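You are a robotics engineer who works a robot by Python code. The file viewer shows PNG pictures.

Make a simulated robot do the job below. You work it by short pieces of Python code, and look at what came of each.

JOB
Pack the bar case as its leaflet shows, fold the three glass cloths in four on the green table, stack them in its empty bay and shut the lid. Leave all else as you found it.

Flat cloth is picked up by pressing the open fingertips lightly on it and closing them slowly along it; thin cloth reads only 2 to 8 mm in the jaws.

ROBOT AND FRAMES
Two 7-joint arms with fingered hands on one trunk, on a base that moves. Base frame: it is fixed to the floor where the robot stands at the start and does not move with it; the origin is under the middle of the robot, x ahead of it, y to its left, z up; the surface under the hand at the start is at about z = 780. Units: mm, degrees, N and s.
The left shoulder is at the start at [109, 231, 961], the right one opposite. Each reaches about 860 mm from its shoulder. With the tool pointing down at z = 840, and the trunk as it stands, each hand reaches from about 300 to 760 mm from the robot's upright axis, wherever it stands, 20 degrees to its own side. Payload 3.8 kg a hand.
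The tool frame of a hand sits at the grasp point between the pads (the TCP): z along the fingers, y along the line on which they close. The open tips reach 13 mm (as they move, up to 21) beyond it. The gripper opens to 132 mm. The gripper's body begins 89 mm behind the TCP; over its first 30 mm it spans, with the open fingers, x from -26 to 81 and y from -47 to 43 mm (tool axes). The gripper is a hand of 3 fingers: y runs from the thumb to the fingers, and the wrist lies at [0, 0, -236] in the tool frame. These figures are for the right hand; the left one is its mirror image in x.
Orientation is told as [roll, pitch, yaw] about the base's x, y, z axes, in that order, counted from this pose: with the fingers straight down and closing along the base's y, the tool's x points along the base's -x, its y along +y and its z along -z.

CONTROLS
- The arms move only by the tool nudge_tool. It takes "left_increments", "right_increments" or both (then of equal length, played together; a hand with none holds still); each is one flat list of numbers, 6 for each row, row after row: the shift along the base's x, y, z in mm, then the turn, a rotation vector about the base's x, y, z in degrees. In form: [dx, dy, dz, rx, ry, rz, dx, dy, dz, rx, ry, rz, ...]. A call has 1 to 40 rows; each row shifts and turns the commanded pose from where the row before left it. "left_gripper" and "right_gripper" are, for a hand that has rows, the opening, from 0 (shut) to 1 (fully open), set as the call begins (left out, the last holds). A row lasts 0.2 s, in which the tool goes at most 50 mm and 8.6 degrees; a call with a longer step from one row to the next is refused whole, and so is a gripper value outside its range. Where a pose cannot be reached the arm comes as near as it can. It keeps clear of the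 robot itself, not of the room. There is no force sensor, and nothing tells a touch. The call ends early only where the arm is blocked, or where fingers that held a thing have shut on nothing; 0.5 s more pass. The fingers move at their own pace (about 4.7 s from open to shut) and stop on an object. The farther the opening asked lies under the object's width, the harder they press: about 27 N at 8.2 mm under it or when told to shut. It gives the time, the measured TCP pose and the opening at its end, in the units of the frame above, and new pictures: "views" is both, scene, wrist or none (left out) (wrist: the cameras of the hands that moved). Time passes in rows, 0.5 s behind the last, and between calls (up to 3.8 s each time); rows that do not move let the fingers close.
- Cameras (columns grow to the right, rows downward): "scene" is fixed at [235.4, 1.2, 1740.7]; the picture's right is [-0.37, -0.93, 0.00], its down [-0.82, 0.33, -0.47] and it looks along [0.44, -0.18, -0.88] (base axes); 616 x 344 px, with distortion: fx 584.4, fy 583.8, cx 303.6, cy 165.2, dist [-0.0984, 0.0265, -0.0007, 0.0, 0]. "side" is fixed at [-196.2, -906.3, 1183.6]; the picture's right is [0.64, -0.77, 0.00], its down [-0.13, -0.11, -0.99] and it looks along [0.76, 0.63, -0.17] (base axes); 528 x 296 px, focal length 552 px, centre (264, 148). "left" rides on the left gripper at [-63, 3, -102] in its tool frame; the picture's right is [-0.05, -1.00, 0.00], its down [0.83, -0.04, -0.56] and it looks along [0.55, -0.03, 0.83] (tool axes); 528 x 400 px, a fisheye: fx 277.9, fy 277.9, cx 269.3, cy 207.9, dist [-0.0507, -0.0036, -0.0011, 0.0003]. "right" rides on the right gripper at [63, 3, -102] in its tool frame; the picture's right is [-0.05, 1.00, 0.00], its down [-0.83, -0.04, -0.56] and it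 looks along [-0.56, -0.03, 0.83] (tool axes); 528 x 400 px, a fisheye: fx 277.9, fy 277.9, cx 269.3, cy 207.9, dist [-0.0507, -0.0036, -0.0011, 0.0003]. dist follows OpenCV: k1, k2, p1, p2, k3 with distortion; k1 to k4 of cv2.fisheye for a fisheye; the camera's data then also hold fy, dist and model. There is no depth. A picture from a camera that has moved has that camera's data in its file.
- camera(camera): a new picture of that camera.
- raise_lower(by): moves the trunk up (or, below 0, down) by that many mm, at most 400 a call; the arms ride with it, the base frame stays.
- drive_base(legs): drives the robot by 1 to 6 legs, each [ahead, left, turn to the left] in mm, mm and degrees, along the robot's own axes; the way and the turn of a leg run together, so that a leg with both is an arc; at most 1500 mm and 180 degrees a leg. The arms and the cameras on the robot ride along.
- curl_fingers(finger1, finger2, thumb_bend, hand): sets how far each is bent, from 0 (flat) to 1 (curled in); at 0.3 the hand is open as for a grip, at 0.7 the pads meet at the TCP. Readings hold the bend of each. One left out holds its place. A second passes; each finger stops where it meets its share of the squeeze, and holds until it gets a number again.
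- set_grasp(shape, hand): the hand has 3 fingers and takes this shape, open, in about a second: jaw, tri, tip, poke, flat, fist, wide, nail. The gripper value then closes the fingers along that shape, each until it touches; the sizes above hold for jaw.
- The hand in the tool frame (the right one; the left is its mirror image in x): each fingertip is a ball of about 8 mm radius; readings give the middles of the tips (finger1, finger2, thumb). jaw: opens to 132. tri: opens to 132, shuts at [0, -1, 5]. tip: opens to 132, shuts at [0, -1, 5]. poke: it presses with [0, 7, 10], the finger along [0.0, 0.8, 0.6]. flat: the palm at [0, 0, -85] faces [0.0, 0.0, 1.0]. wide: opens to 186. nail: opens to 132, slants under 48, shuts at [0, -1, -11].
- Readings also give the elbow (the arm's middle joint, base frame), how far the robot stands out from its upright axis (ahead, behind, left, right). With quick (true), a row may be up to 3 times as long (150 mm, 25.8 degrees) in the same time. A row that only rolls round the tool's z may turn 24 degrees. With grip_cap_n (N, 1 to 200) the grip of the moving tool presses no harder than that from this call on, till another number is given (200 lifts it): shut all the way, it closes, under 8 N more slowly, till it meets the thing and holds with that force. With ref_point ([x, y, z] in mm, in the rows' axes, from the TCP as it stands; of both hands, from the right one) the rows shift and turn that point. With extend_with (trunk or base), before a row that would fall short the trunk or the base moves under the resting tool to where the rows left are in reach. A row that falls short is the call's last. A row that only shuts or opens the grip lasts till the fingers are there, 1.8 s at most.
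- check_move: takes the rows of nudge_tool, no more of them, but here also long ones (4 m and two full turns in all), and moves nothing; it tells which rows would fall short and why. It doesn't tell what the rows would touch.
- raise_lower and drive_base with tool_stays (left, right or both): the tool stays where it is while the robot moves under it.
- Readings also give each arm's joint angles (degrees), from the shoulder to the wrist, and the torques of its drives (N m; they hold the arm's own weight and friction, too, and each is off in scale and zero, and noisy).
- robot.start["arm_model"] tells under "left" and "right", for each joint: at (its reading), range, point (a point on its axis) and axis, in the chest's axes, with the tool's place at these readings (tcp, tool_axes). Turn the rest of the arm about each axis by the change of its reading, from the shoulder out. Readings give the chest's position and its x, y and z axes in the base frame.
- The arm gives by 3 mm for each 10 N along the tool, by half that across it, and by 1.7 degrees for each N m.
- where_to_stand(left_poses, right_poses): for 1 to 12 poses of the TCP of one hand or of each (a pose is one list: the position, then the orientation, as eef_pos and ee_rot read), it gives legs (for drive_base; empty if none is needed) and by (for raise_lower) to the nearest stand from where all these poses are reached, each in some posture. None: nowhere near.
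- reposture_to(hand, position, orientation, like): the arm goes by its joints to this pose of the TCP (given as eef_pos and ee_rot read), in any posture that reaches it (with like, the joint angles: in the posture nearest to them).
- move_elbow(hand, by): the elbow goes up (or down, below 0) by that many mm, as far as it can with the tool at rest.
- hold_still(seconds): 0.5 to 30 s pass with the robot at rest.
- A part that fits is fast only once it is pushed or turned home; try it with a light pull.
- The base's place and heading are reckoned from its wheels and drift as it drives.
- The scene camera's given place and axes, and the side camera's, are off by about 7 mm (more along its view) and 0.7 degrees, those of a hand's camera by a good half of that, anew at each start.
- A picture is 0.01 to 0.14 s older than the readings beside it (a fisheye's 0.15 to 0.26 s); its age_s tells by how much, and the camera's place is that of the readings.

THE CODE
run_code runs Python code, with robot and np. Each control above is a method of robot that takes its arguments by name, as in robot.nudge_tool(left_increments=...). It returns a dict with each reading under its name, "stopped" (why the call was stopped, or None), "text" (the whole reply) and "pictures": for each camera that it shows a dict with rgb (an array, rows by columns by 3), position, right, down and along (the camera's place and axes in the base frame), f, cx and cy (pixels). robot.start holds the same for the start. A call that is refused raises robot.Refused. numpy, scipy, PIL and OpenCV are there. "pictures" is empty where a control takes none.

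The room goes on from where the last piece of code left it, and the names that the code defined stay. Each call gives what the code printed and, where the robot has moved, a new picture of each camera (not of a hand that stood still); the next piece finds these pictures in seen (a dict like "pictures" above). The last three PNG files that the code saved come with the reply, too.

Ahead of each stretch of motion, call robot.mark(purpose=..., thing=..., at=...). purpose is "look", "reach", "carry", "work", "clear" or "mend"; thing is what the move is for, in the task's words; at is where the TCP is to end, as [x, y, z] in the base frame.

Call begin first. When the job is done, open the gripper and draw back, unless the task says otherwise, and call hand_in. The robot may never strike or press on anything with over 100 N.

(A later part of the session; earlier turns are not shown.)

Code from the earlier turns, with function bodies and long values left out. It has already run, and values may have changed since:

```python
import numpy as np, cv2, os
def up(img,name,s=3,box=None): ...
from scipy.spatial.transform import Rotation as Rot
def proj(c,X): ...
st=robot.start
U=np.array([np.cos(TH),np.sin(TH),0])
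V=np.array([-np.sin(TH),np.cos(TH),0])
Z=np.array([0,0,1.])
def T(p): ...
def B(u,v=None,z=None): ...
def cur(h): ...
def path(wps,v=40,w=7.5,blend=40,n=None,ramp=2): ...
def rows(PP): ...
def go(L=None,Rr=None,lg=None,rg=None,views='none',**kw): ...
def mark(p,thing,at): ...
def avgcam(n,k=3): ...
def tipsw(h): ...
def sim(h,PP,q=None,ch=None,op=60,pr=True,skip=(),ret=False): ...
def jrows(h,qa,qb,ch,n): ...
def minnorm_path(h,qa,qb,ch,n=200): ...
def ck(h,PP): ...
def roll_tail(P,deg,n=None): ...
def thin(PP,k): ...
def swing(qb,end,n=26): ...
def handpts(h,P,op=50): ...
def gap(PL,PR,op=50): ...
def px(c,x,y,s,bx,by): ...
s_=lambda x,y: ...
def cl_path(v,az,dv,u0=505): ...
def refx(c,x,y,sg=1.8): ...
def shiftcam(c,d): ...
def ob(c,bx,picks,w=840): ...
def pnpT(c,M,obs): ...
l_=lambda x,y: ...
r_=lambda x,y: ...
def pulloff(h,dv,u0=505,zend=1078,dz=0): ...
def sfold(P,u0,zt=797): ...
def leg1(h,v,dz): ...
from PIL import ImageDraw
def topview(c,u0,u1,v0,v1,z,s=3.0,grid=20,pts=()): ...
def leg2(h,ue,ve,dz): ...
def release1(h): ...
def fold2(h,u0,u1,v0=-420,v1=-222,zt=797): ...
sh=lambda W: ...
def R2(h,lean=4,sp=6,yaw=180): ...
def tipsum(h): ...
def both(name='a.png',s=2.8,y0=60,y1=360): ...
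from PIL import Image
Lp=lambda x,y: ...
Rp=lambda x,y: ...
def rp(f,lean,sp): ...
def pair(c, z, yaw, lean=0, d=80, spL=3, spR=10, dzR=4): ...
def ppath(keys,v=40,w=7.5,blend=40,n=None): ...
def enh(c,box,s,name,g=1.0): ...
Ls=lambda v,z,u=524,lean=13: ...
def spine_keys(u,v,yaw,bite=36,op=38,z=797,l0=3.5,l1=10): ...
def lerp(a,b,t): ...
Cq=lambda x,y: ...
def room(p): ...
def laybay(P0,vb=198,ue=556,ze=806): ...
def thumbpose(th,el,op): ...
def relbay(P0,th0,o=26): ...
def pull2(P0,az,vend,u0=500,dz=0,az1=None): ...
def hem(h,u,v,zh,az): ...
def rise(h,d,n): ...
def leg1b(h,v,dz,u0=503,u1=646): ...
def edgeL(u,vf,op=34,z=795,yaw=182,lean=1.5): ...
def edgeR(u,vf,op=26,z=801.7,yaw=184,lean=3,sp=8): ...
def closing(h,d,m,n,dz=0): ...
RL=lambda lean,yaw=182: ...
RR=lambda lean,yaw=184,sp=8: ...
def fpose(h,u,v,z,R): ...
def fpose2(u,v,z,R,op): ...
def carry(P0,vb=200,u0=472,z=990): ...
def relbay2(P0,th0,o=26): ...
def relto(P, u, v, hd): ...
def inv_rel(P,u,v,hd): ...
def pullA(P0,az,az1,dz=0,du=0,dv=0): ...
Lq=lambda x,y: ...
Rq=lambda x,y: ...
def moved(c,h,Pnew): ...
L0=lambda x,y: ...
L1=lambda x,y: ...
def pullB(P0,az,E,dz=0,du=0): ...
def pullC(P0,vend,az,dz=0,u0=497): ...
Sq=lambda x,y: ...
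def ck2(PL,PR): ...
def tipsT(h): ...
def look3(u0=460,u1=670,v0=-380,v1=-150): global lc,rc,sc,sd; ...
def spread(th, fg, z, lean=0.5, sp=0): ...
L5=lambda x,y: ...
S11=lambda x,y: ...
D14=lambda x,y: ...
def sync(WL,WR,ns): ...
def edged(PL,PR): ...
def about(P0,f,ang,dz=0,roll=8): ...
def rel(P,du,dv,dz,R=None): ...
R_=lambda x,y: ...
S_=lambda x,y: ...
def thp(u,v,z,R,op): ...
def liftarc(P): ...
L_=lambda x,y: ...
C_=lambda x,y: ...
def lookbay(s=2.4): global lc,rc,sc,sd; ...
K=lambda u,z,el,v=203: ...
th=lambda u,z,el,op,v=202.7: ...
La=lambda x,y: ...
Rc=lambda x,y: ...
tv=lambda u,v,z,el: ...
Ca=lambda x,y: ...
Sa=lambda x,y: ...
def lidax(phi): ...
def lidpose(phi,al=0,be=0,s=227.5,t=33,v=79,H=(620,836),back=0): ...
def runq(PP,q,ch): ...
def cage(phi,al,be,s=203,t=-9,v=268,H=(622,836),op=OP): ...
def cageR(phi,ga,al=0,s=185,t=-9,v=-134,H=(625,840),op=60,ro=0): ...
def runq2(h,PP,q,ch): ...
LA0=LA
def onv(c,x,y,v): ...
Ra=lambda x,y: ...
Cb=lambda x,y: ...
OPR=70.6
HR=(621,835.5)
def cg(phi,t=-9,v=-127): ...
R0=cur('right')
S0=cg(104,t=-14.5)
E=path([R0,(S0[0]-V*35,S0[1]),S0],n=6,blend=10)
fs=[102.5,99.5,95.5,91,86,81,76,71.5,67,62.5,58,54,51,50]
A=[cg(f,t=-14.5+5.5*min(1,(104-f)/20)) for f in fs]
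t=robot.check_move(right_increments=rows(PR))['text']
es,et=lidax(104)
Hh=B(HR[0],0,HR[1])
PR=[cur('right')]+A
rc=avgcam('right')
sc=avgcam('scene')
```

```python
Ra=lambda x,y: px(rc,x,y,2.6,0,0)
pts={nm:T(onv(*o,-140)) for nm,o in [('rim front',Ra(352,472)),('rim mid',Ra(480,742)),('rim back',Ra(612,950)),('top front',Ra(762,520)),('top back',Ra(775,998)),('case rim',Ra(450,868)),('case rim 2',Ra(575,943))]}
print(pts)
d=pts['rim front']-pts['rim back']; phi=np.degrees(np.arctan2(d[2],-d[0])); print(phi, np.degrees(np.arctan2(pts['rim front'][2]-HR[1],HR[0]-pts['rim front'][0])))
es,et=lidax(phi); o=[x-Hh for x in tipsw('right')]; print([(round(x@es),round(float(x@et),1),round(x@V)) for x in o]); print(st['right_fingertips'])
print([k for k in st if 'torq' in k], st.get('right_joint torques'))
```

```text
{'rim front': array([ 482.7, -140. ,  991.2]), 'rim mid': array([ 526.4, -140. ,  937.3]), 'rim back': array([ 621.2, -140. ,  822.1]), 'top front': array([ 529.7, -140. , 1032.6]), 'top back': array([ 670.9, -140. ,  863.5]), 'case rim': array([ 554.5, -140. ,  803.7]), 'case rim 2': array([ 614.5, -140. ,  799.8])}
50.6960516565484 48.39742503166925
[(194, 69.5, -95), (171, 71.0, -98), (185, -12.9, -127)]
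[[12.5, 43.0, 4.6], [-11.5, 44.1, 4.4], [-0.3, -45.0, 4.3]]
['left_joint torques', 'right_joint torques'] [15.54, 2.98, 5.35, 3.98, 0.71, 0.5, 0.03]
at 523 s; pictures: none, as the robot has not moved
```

```python
def overlay(c,phi,name,s=2.6,H=HR,v0=-140,v1=312,box=None,zr=835):
    a=c['rgb']; bx=by=0
    if box: a=a[box[1]:box[3],box[0]:box[2]]; bx,by=box[0],box[1]
    im=Image.fromarray(cv2.resize(a,None,fx=s,fy=s,interpolation=cv2.INTER_CUBIC)); d=ImageDraw.Draw(im)
    def ln(p,q,col):
        Q=proj(c,np.array([p+(q-p)*t for t in np.linspace(0,1,25)])); d.line([((x-bx+0.5)*s,(y-by+0.5)*s) for x,y in Q],fill=col)
    es,et=lidax(phi); Lp=lambda s_,t_,v: B(H[0],v,H[1])+es*s_+et*t_
    for a_,b_ in [((1,0),(219,0)),((219,0),(219,55.5)),((219,55.5),(1,55.5)),((1,55.5),(1,0))]: ln(Lp(*a_,v0),Lp(*b_,v0),(255,255,0))
    for a_ in ((219,0),(219,55.5),(1,55.5)): ln(Lp(*a_,v0),Lp(*a_,v1),(255,255,0))
    u0,u1=H[0]-219,H[0]-1
    for z in (zr,zr-50): ln(B(u0,v0,z),B(u1,v0,z),(0,255,255)); ln(B(u0,v0,z),B(u0,v1,z),(0,255,255))
    im.save(name)
print(T(np.array(rc['position'])))
overlay(rc,49.0,'a.png'); overlay(sc,49,'b.png',s=3,H=(615,831.5),v0=-147,v1=306,box=(50,150,470,344),zr=831)
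```

```text
[ 512.7 -197.4 1081.2]
at 523 s; pictures: a.png, b.png
```

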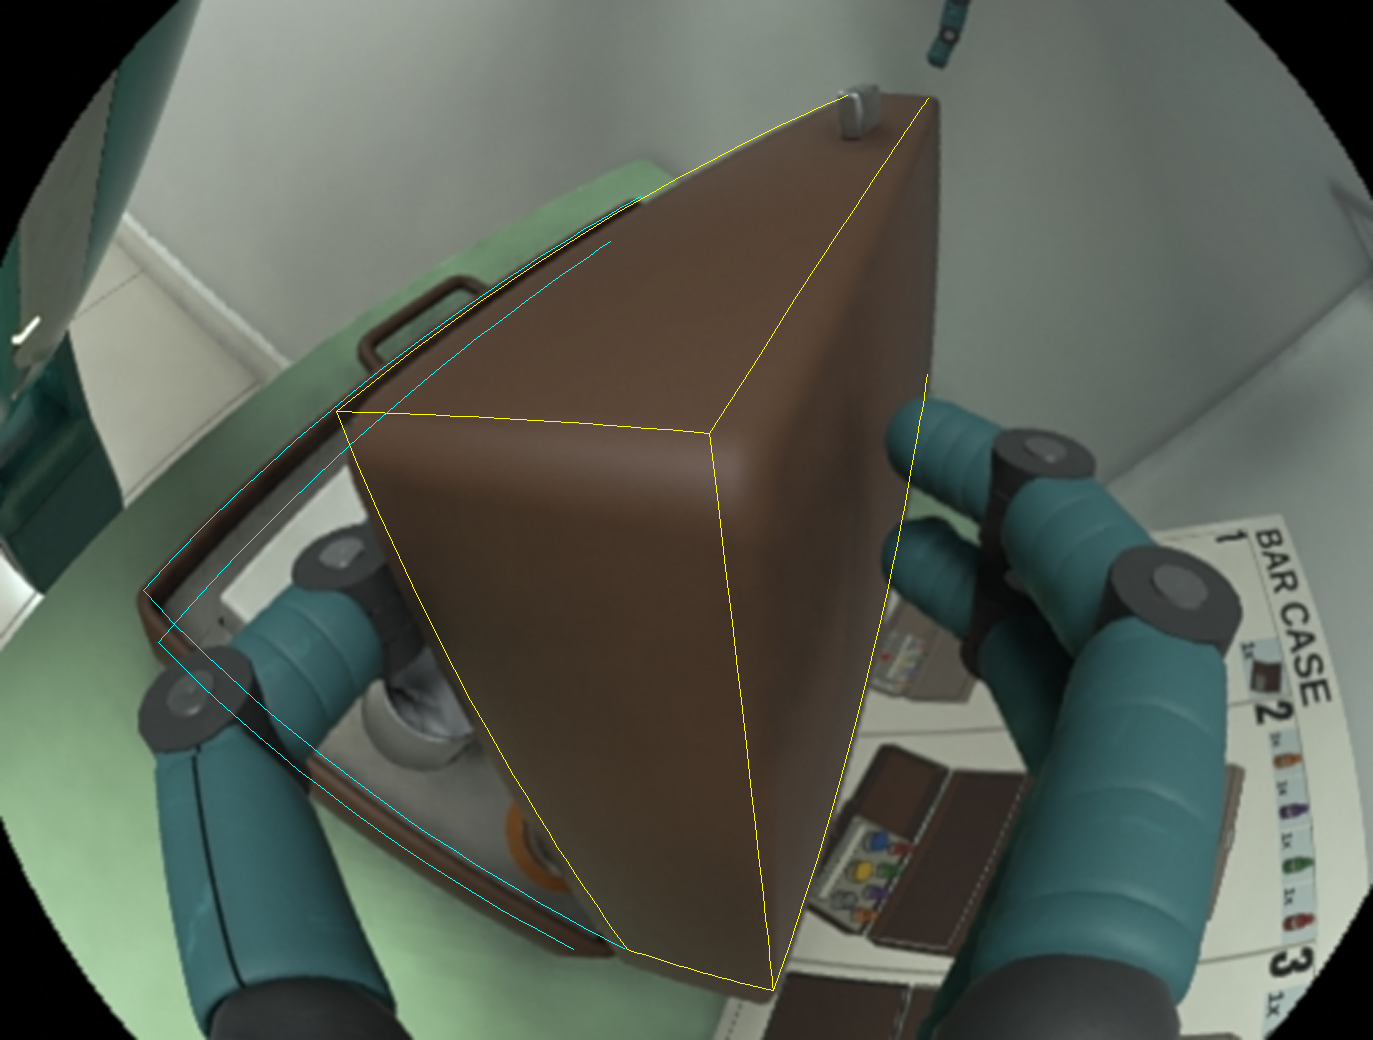

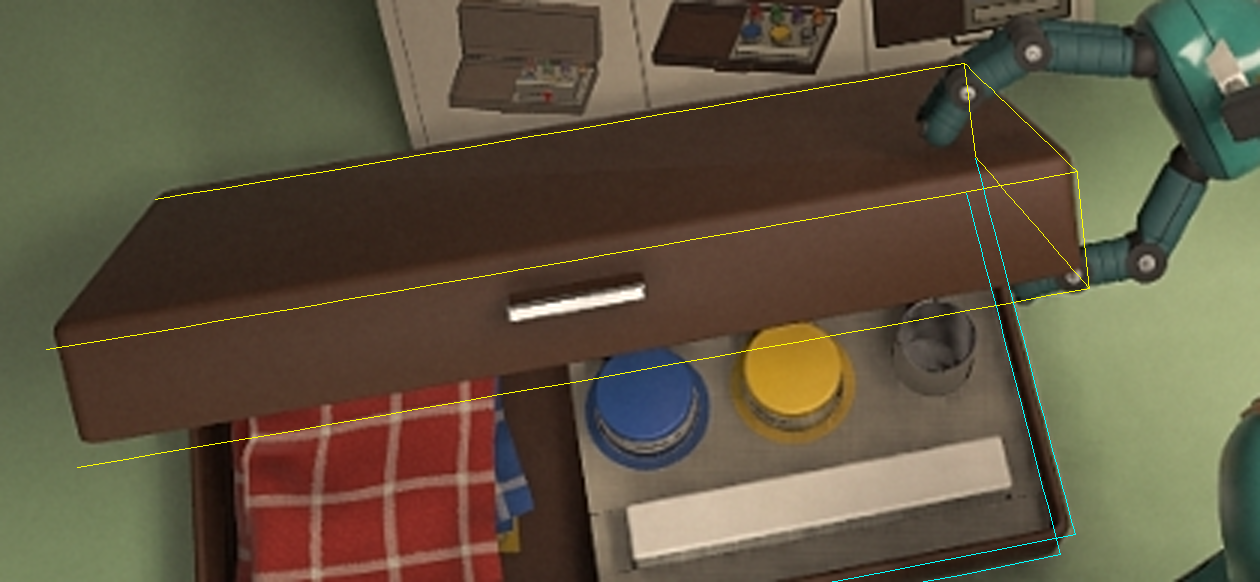

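```python
fs=[48.5,45.5,41.5,37,32.5,28,23.5,19.5,16,13,11,10]
PR=[cur('right')]+[cg(f,v=-129) for f in fs]
LA=np.radians(10-90); sim('right',PR,op=OPR,skip=('lid','clasp')); t=robot.check_move(right_increments=rows(PR))['text']; assert 'every row' in t
mark('work','lid',PR[-1][0])
r=go(None,PR)
rc=avgcam('right'); sc=avgcam('scene'); sd=avgcam('side'); lc=avgcam('left')
print(tipsT('right'),st['right_fingertips'])
overlay(rc,11,'a.png',v0=-143); up(sd['rgb'],'b.png',7,(130,180,330,296))
```

```text
right 12 rows err 0.0 q [ 30.  39. -52. 129.  64. -42. -12.] elb [ 345. -607.  945.] margin [ 96.  60.  95.  15.  63.  62. 160.] dq 5 {'case': (18, 'fing', 12)}
t 526.0 stopped None
right T [ 446.  -115.1  900.2] rpy [65.1, 10.2, -16.7] w 72.6 q [30.3, 39.8, -52.6, 129.6, 63.6, -41.4, -10.9] elbowT [ 346.3 -608.2  946. ]
chestT [ 174.4 -193.2 1182.4] bow 7.5 base [145.9, -225.3, -11.1] out [320.0, 280.0, 620.0, 490.0] travel [-479.0, 2.0]
   right off [ 0.3 -0.4  0.2] [ 0.   0.2 -0.4]
[array([442.3, -92.4, 938.9]), array([466. , -94.3, 935.7]), array([ 437.4, -129.4,  858.2])] [[12.5, 43.0, 4.6], [-11.5, 44.1, 4.4], [-0.3, -45.0, 4.3]]
at 526 s; pictures: scene, right, side, a.png, b.png
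```

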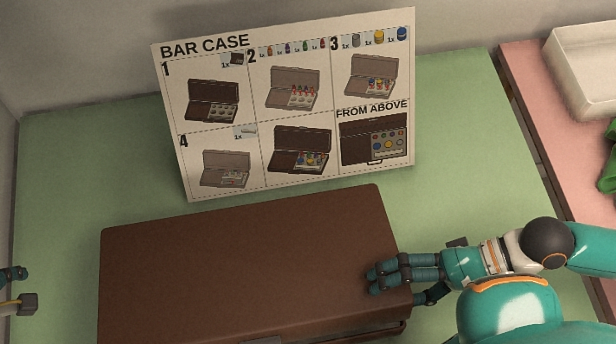

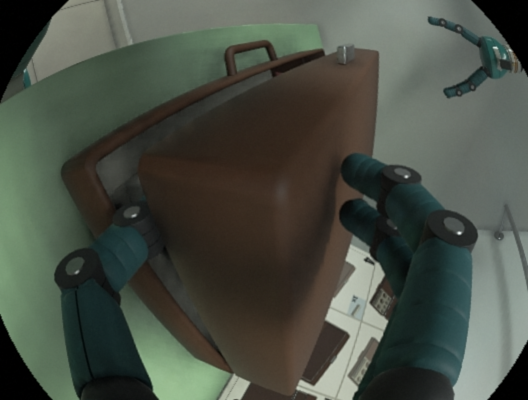

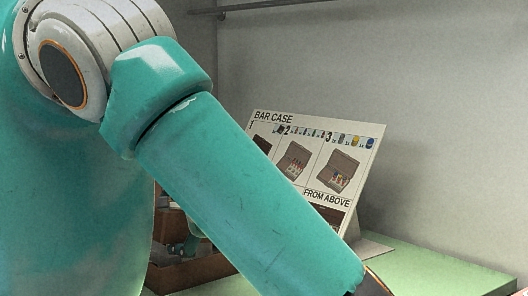

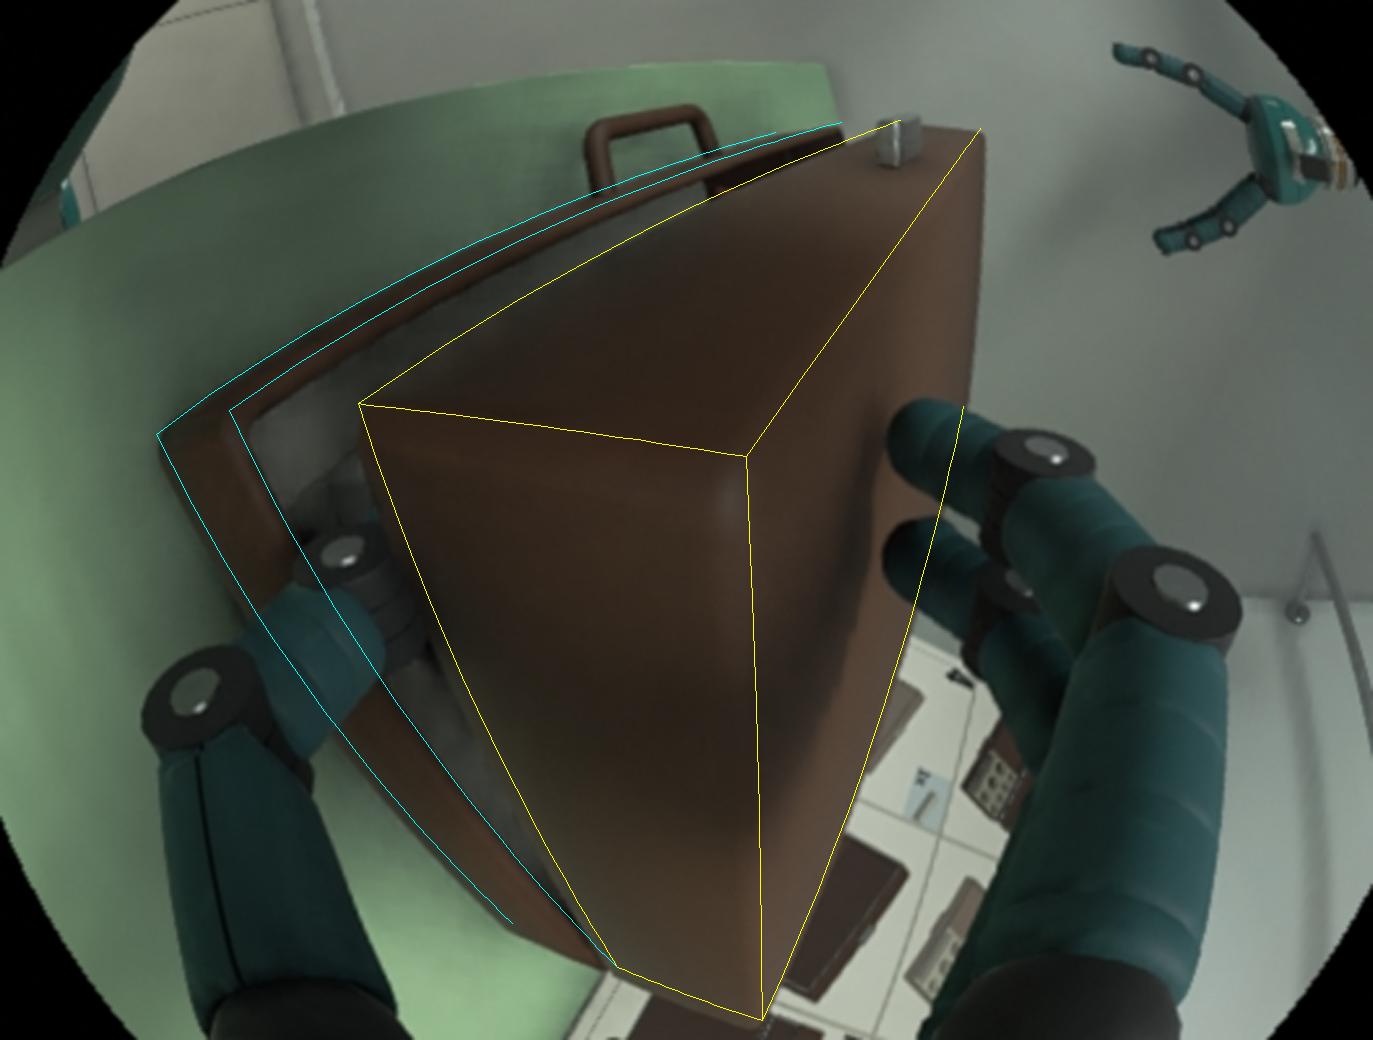

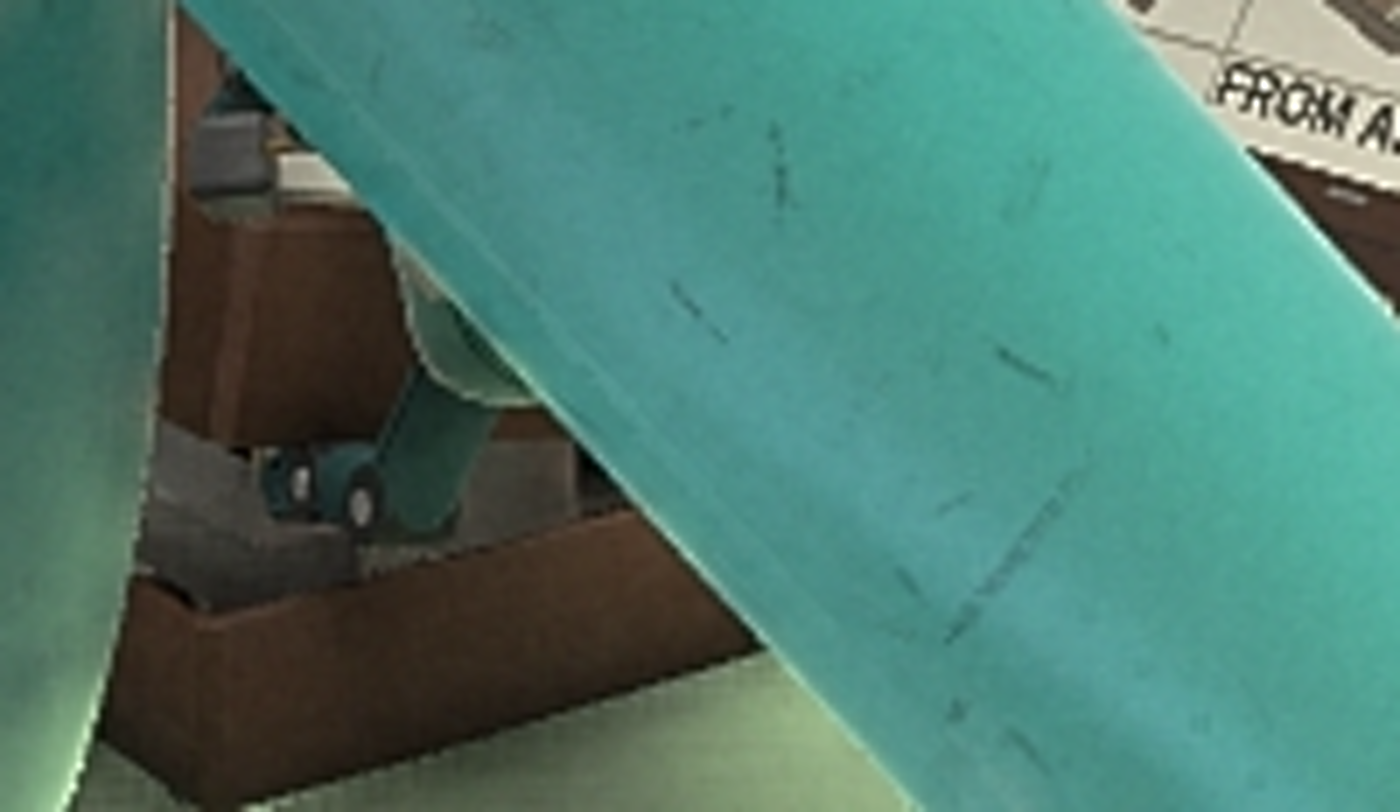

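```python
ks=[(9,-9,-131),(7.6,-9,-136),(6.3,-9,-143),(5,-7.5,-150),(3.5,-8,-156),(2,-12,-159),(0.7,-16,-160),(0,-18.5,-160),(0,-19,-160)]
PR=[cur('right')]+[cg(f,t=t,v=v) for f,t,v in ks]
sim('right',PR,op=OPR,skip=('lid','clasp')); t=robot.check_move(right_increments=rows(PR))['text']; assert 'every row' in t
print([T(PR[-1][0]+PR[-1][1]@np.array(x)) for x in st['right_fingertips']])
tq0=st['right_joint torques']
mark('work','lid',PR[-1][0])
r=go(None,PR)
rc=avgcam('right'); sc=avgcam('scene'); sd=avgcam('side'); lc=avgcam('left')
print(tipsT('right'),st['right_fingertips'],tq0,st['right_joint torques'])
up(rc['rgb'],'a.png',2.6); up(sd['rgb'],'b.png',7,(130,180,330,296)); up(lc['rgb'],'c.png',4,(100,0,400,120))
```

```text
right 9 rows err 0.0 q [ 25.  45. -56. 129.  61. -33. -26.] elb [ 313. -637.  952.] margin [ 91.  63.  91.  13. 101.  74. 146.] dq 2 {'table': (27, 'fing', 9), 'case': (1, 'fing', 5)}
[array([ 426.1, -121.8,  895.4]), array([ 450.1, -123.2,  896.4]), array([ 436.3, -160. ,  815.7])]
t 528.0 stopped None
right T [ 436.8 -144.6  859.3] rpy [65.3, 0.0, -15.5] w 73.3 q [25.2, 45.7, -56.5, 129.1, 61.2, -32.6, -25.0] elbowT [ 315.6 -638.   954. ]
chestT [ 174.2 -193.1 1182.4] bow 7.5 base [145.8, -225.3, -11.1] out [320.0, 280.0, 620.0, 520.0] travel [-479.0, 2.0]
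   right off [-0.3  0.3  1. ] [ 0.3 -0.1 -0. ]
[array([ 426.7, -120.5,  898.6]), array([ 450.4, -122.4,  898.4]), array([ 436.1, -159.5,  816.6])] [[11.8, 45.5, 4.8], [-12.0, 45.2, 4.6], [-0.3, -45.0, 4.3]] [10.55, 1.12, 4.59, 8.02, 0.42, 1.0, 0.05] [7.09, 4.66, 2.67, 5.89, 0.29, 0.24, -0.01]
at 528 s; pictures: scene, right, side, a.png, b.png, c.png
```

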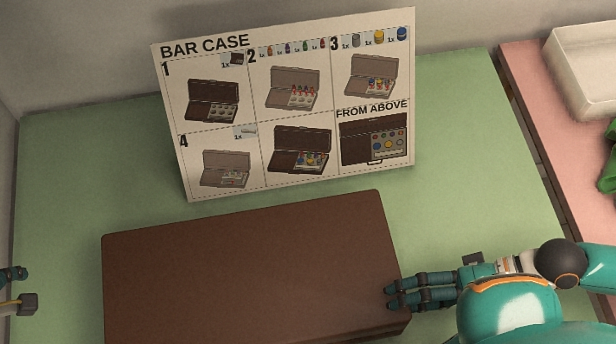

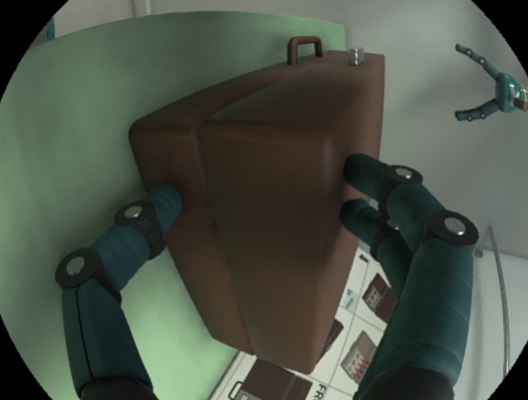

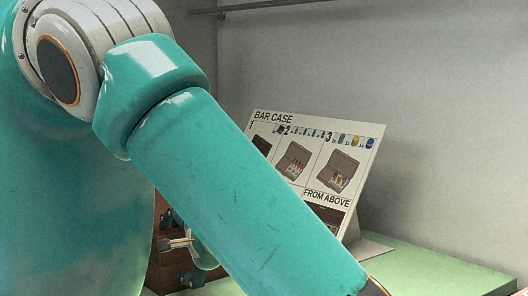

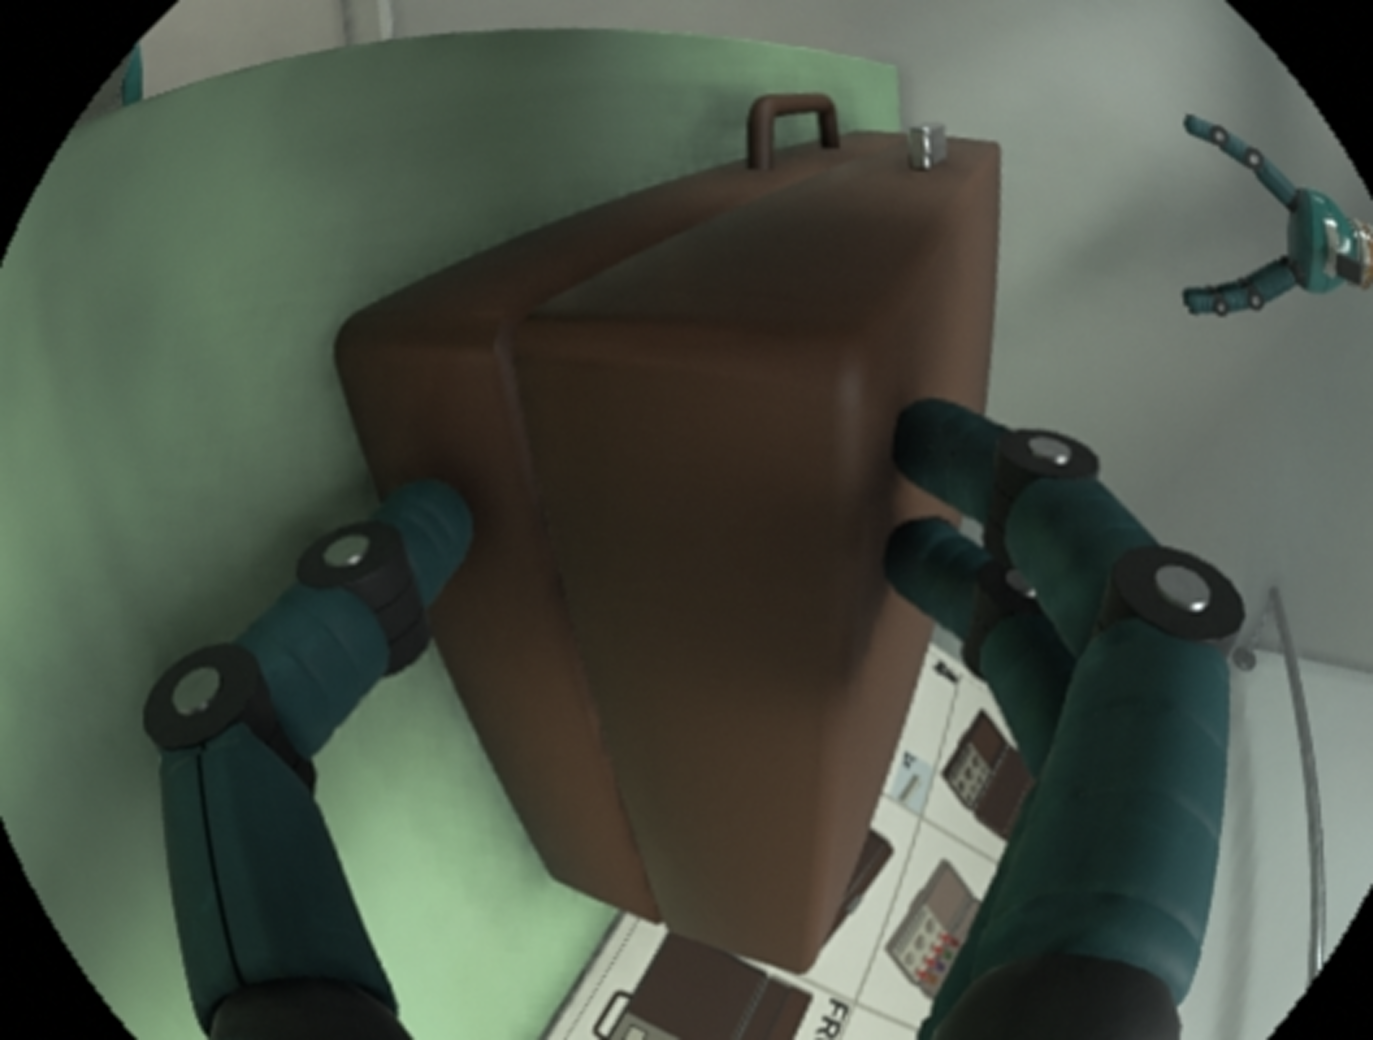

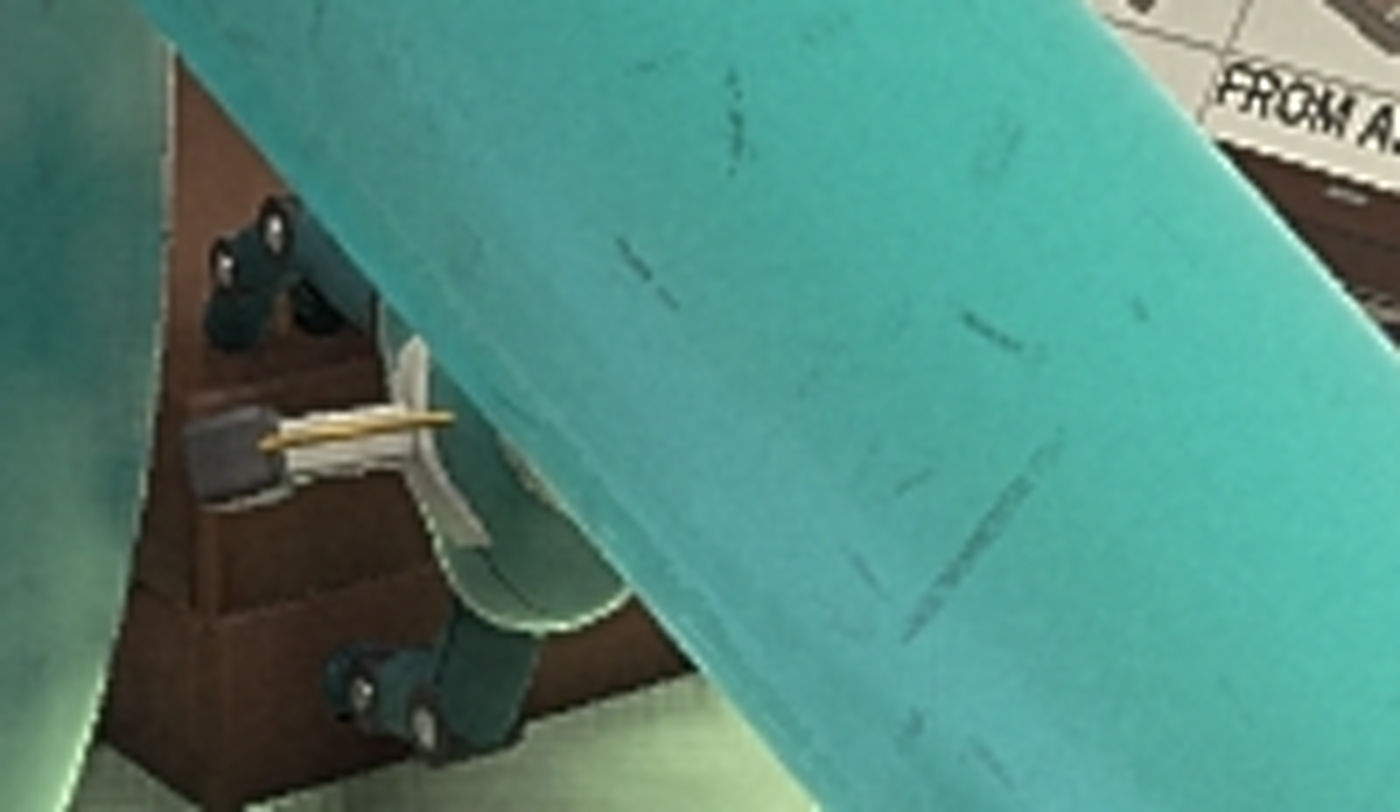

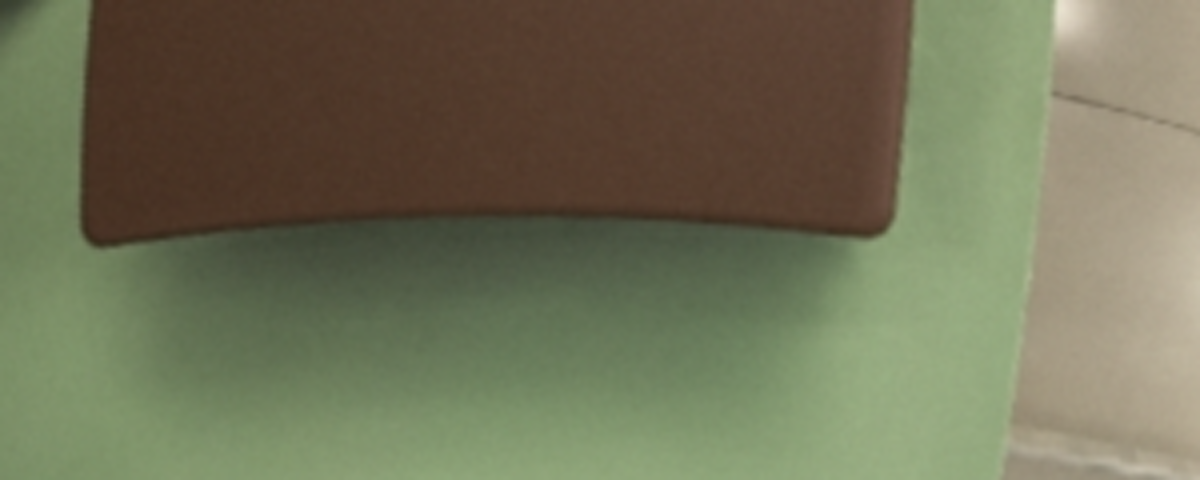

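```python
R0=cur('right')
Rend=Rot.from_rotvec(U*np.radians(-12)).as_matrix()@R0[1]
print(T(R0[1][:,2]),T(Rend[:,2]))
PR=path([R0,(R0[0]+Z*28-V*10,R0[1]),(B(480,-215,940),lerp(R0,(R0[0],Rend),.5)[1]),(B(540,-280,1000),Rend)],n=11,blend=20)
LA=np.radians(-90); sim('right',PR,op=100,skip=('clasp',)); t=robot.check_move(right_increments=rows(PR))['text']; print(t[:80]); assert 'every row' in t
mark('clear','lid',PR[-1][0])
r=go(None,PR,rg=1.0)
rc=avgcam('right'); sc=avgcam('scene'); sd=avgcam('side'); lc=avgcam('left')
print(st['right_grip_width'],st['left_grip_width'])
up(rc['rgb'],'a.png',2.6); up(sd['rgb'],'b.png',7,(130,180,330,296))
s0=robot.start['pictures']['scene']['rgb']
Image.fromarray(cv2.resize(np.vstack([s0,sc['rgb']]),None,fx=1.8,fy=1.8,interpolation=cv2.INTER_CUBIC)).save('c.png')
```

```text
[ 0.1  0.9 -0.4] [ 0.1  0.8 -0.6]
right 11 rows err 0.0 q [ 42.  71. -34. 129. 105. -50. -34.] elb [ 355. -713. 1107.] margin [ 91.  69.  91.   8.  59.  65. 138.] dq 6 {'table': (23, 'fing', 1), 'case': (12, 'fing', 1), 'lid': (19, 'fing', 2)}
every row is in reach
right fingertips at the last pose, as now bent (base frame
t 530.7 stopped None
right T [ 540.4 -280.3  999.4] rpy [53.1, -0.7, -15.2] w 131.3 q [43.0, 71.6, -35.8, 128.8, 105.6, -49.4, -34.3] elbowT [ 357.4 -713.  1111.9]
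chestT [ 174.3 -193.1 1182.4] bow 7.5 base [145.8, -225.3, -11.1] out [390.0, 280.0, 620.0, 590.0] travel [-479.0, 2.0]
   right off [ 0.4 -0.3 -0.6] [-0.2  0.2  0.2]
131.3 131.7
at 531 s; pictures: scene, right, side, a.png, b.png, c.png
```

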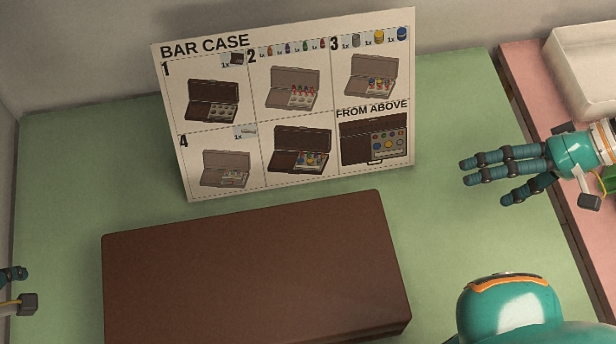

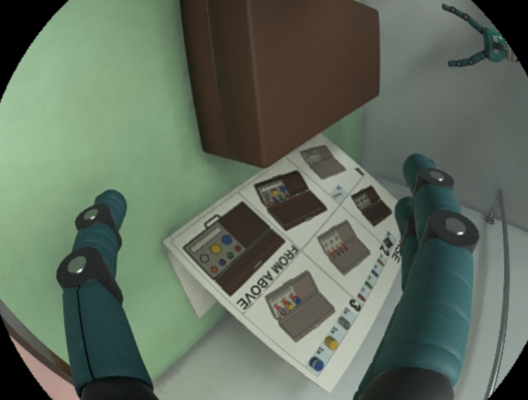

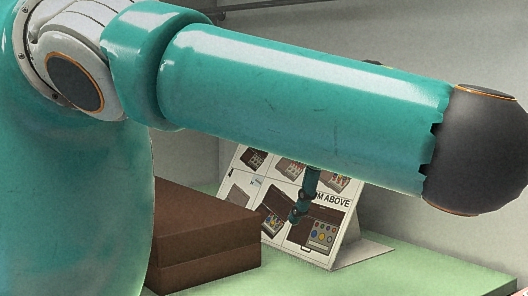

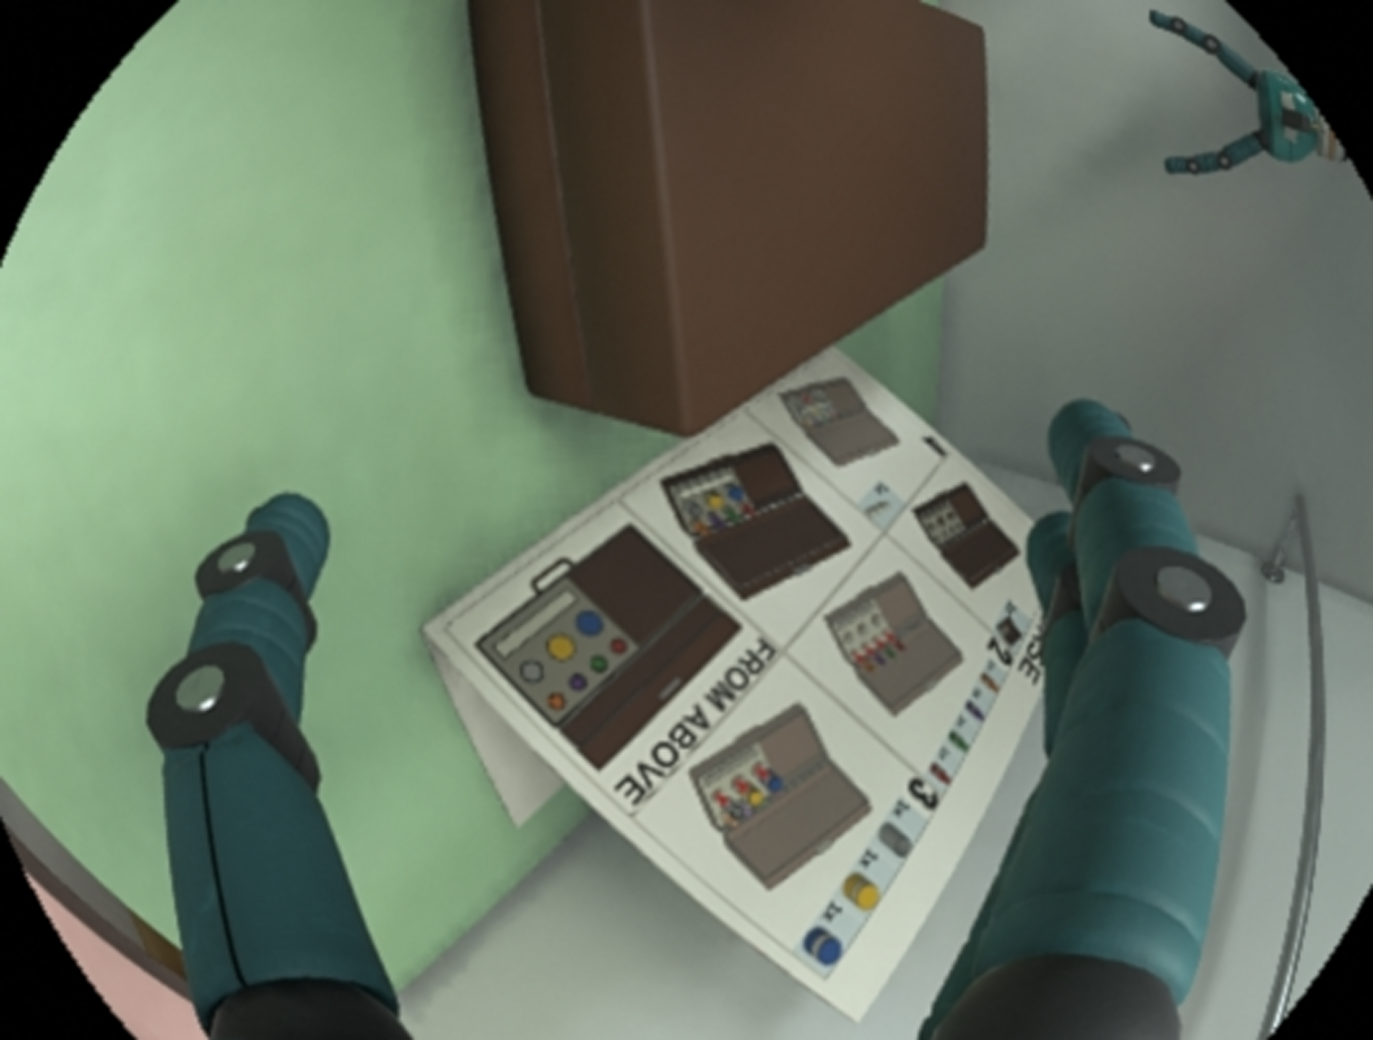

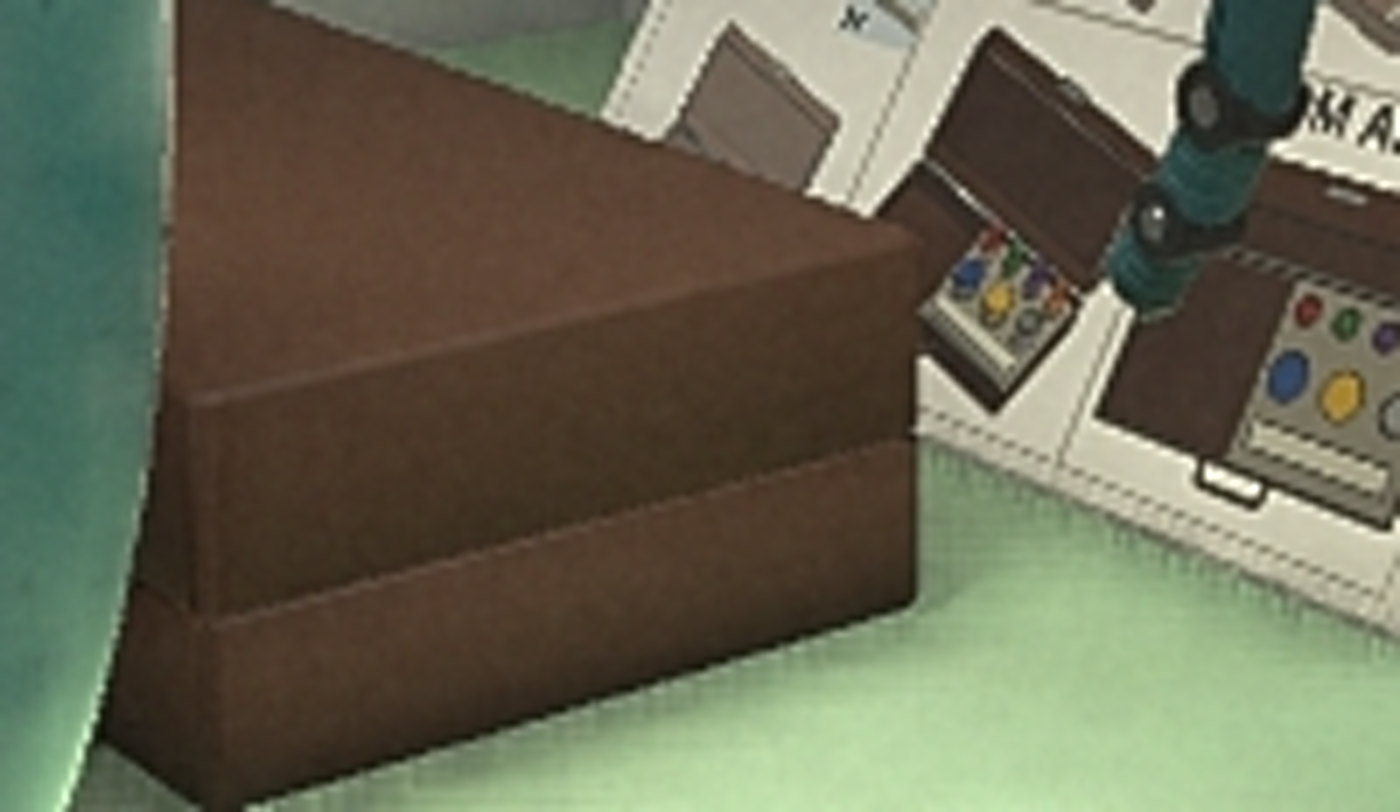

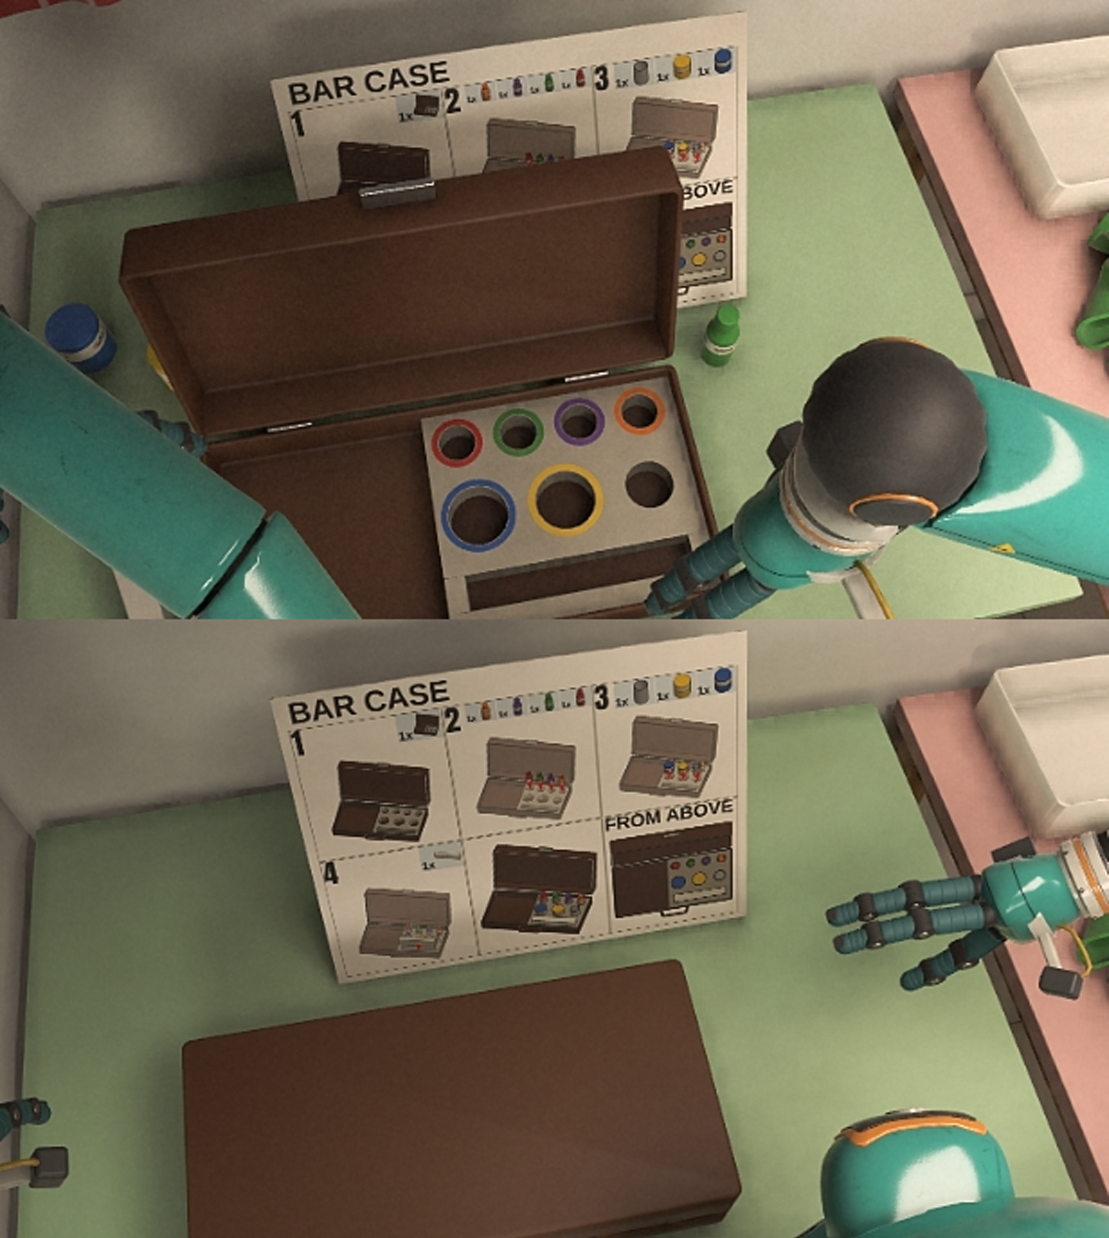

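Request:
hand_in()

```text
Handed in.
```

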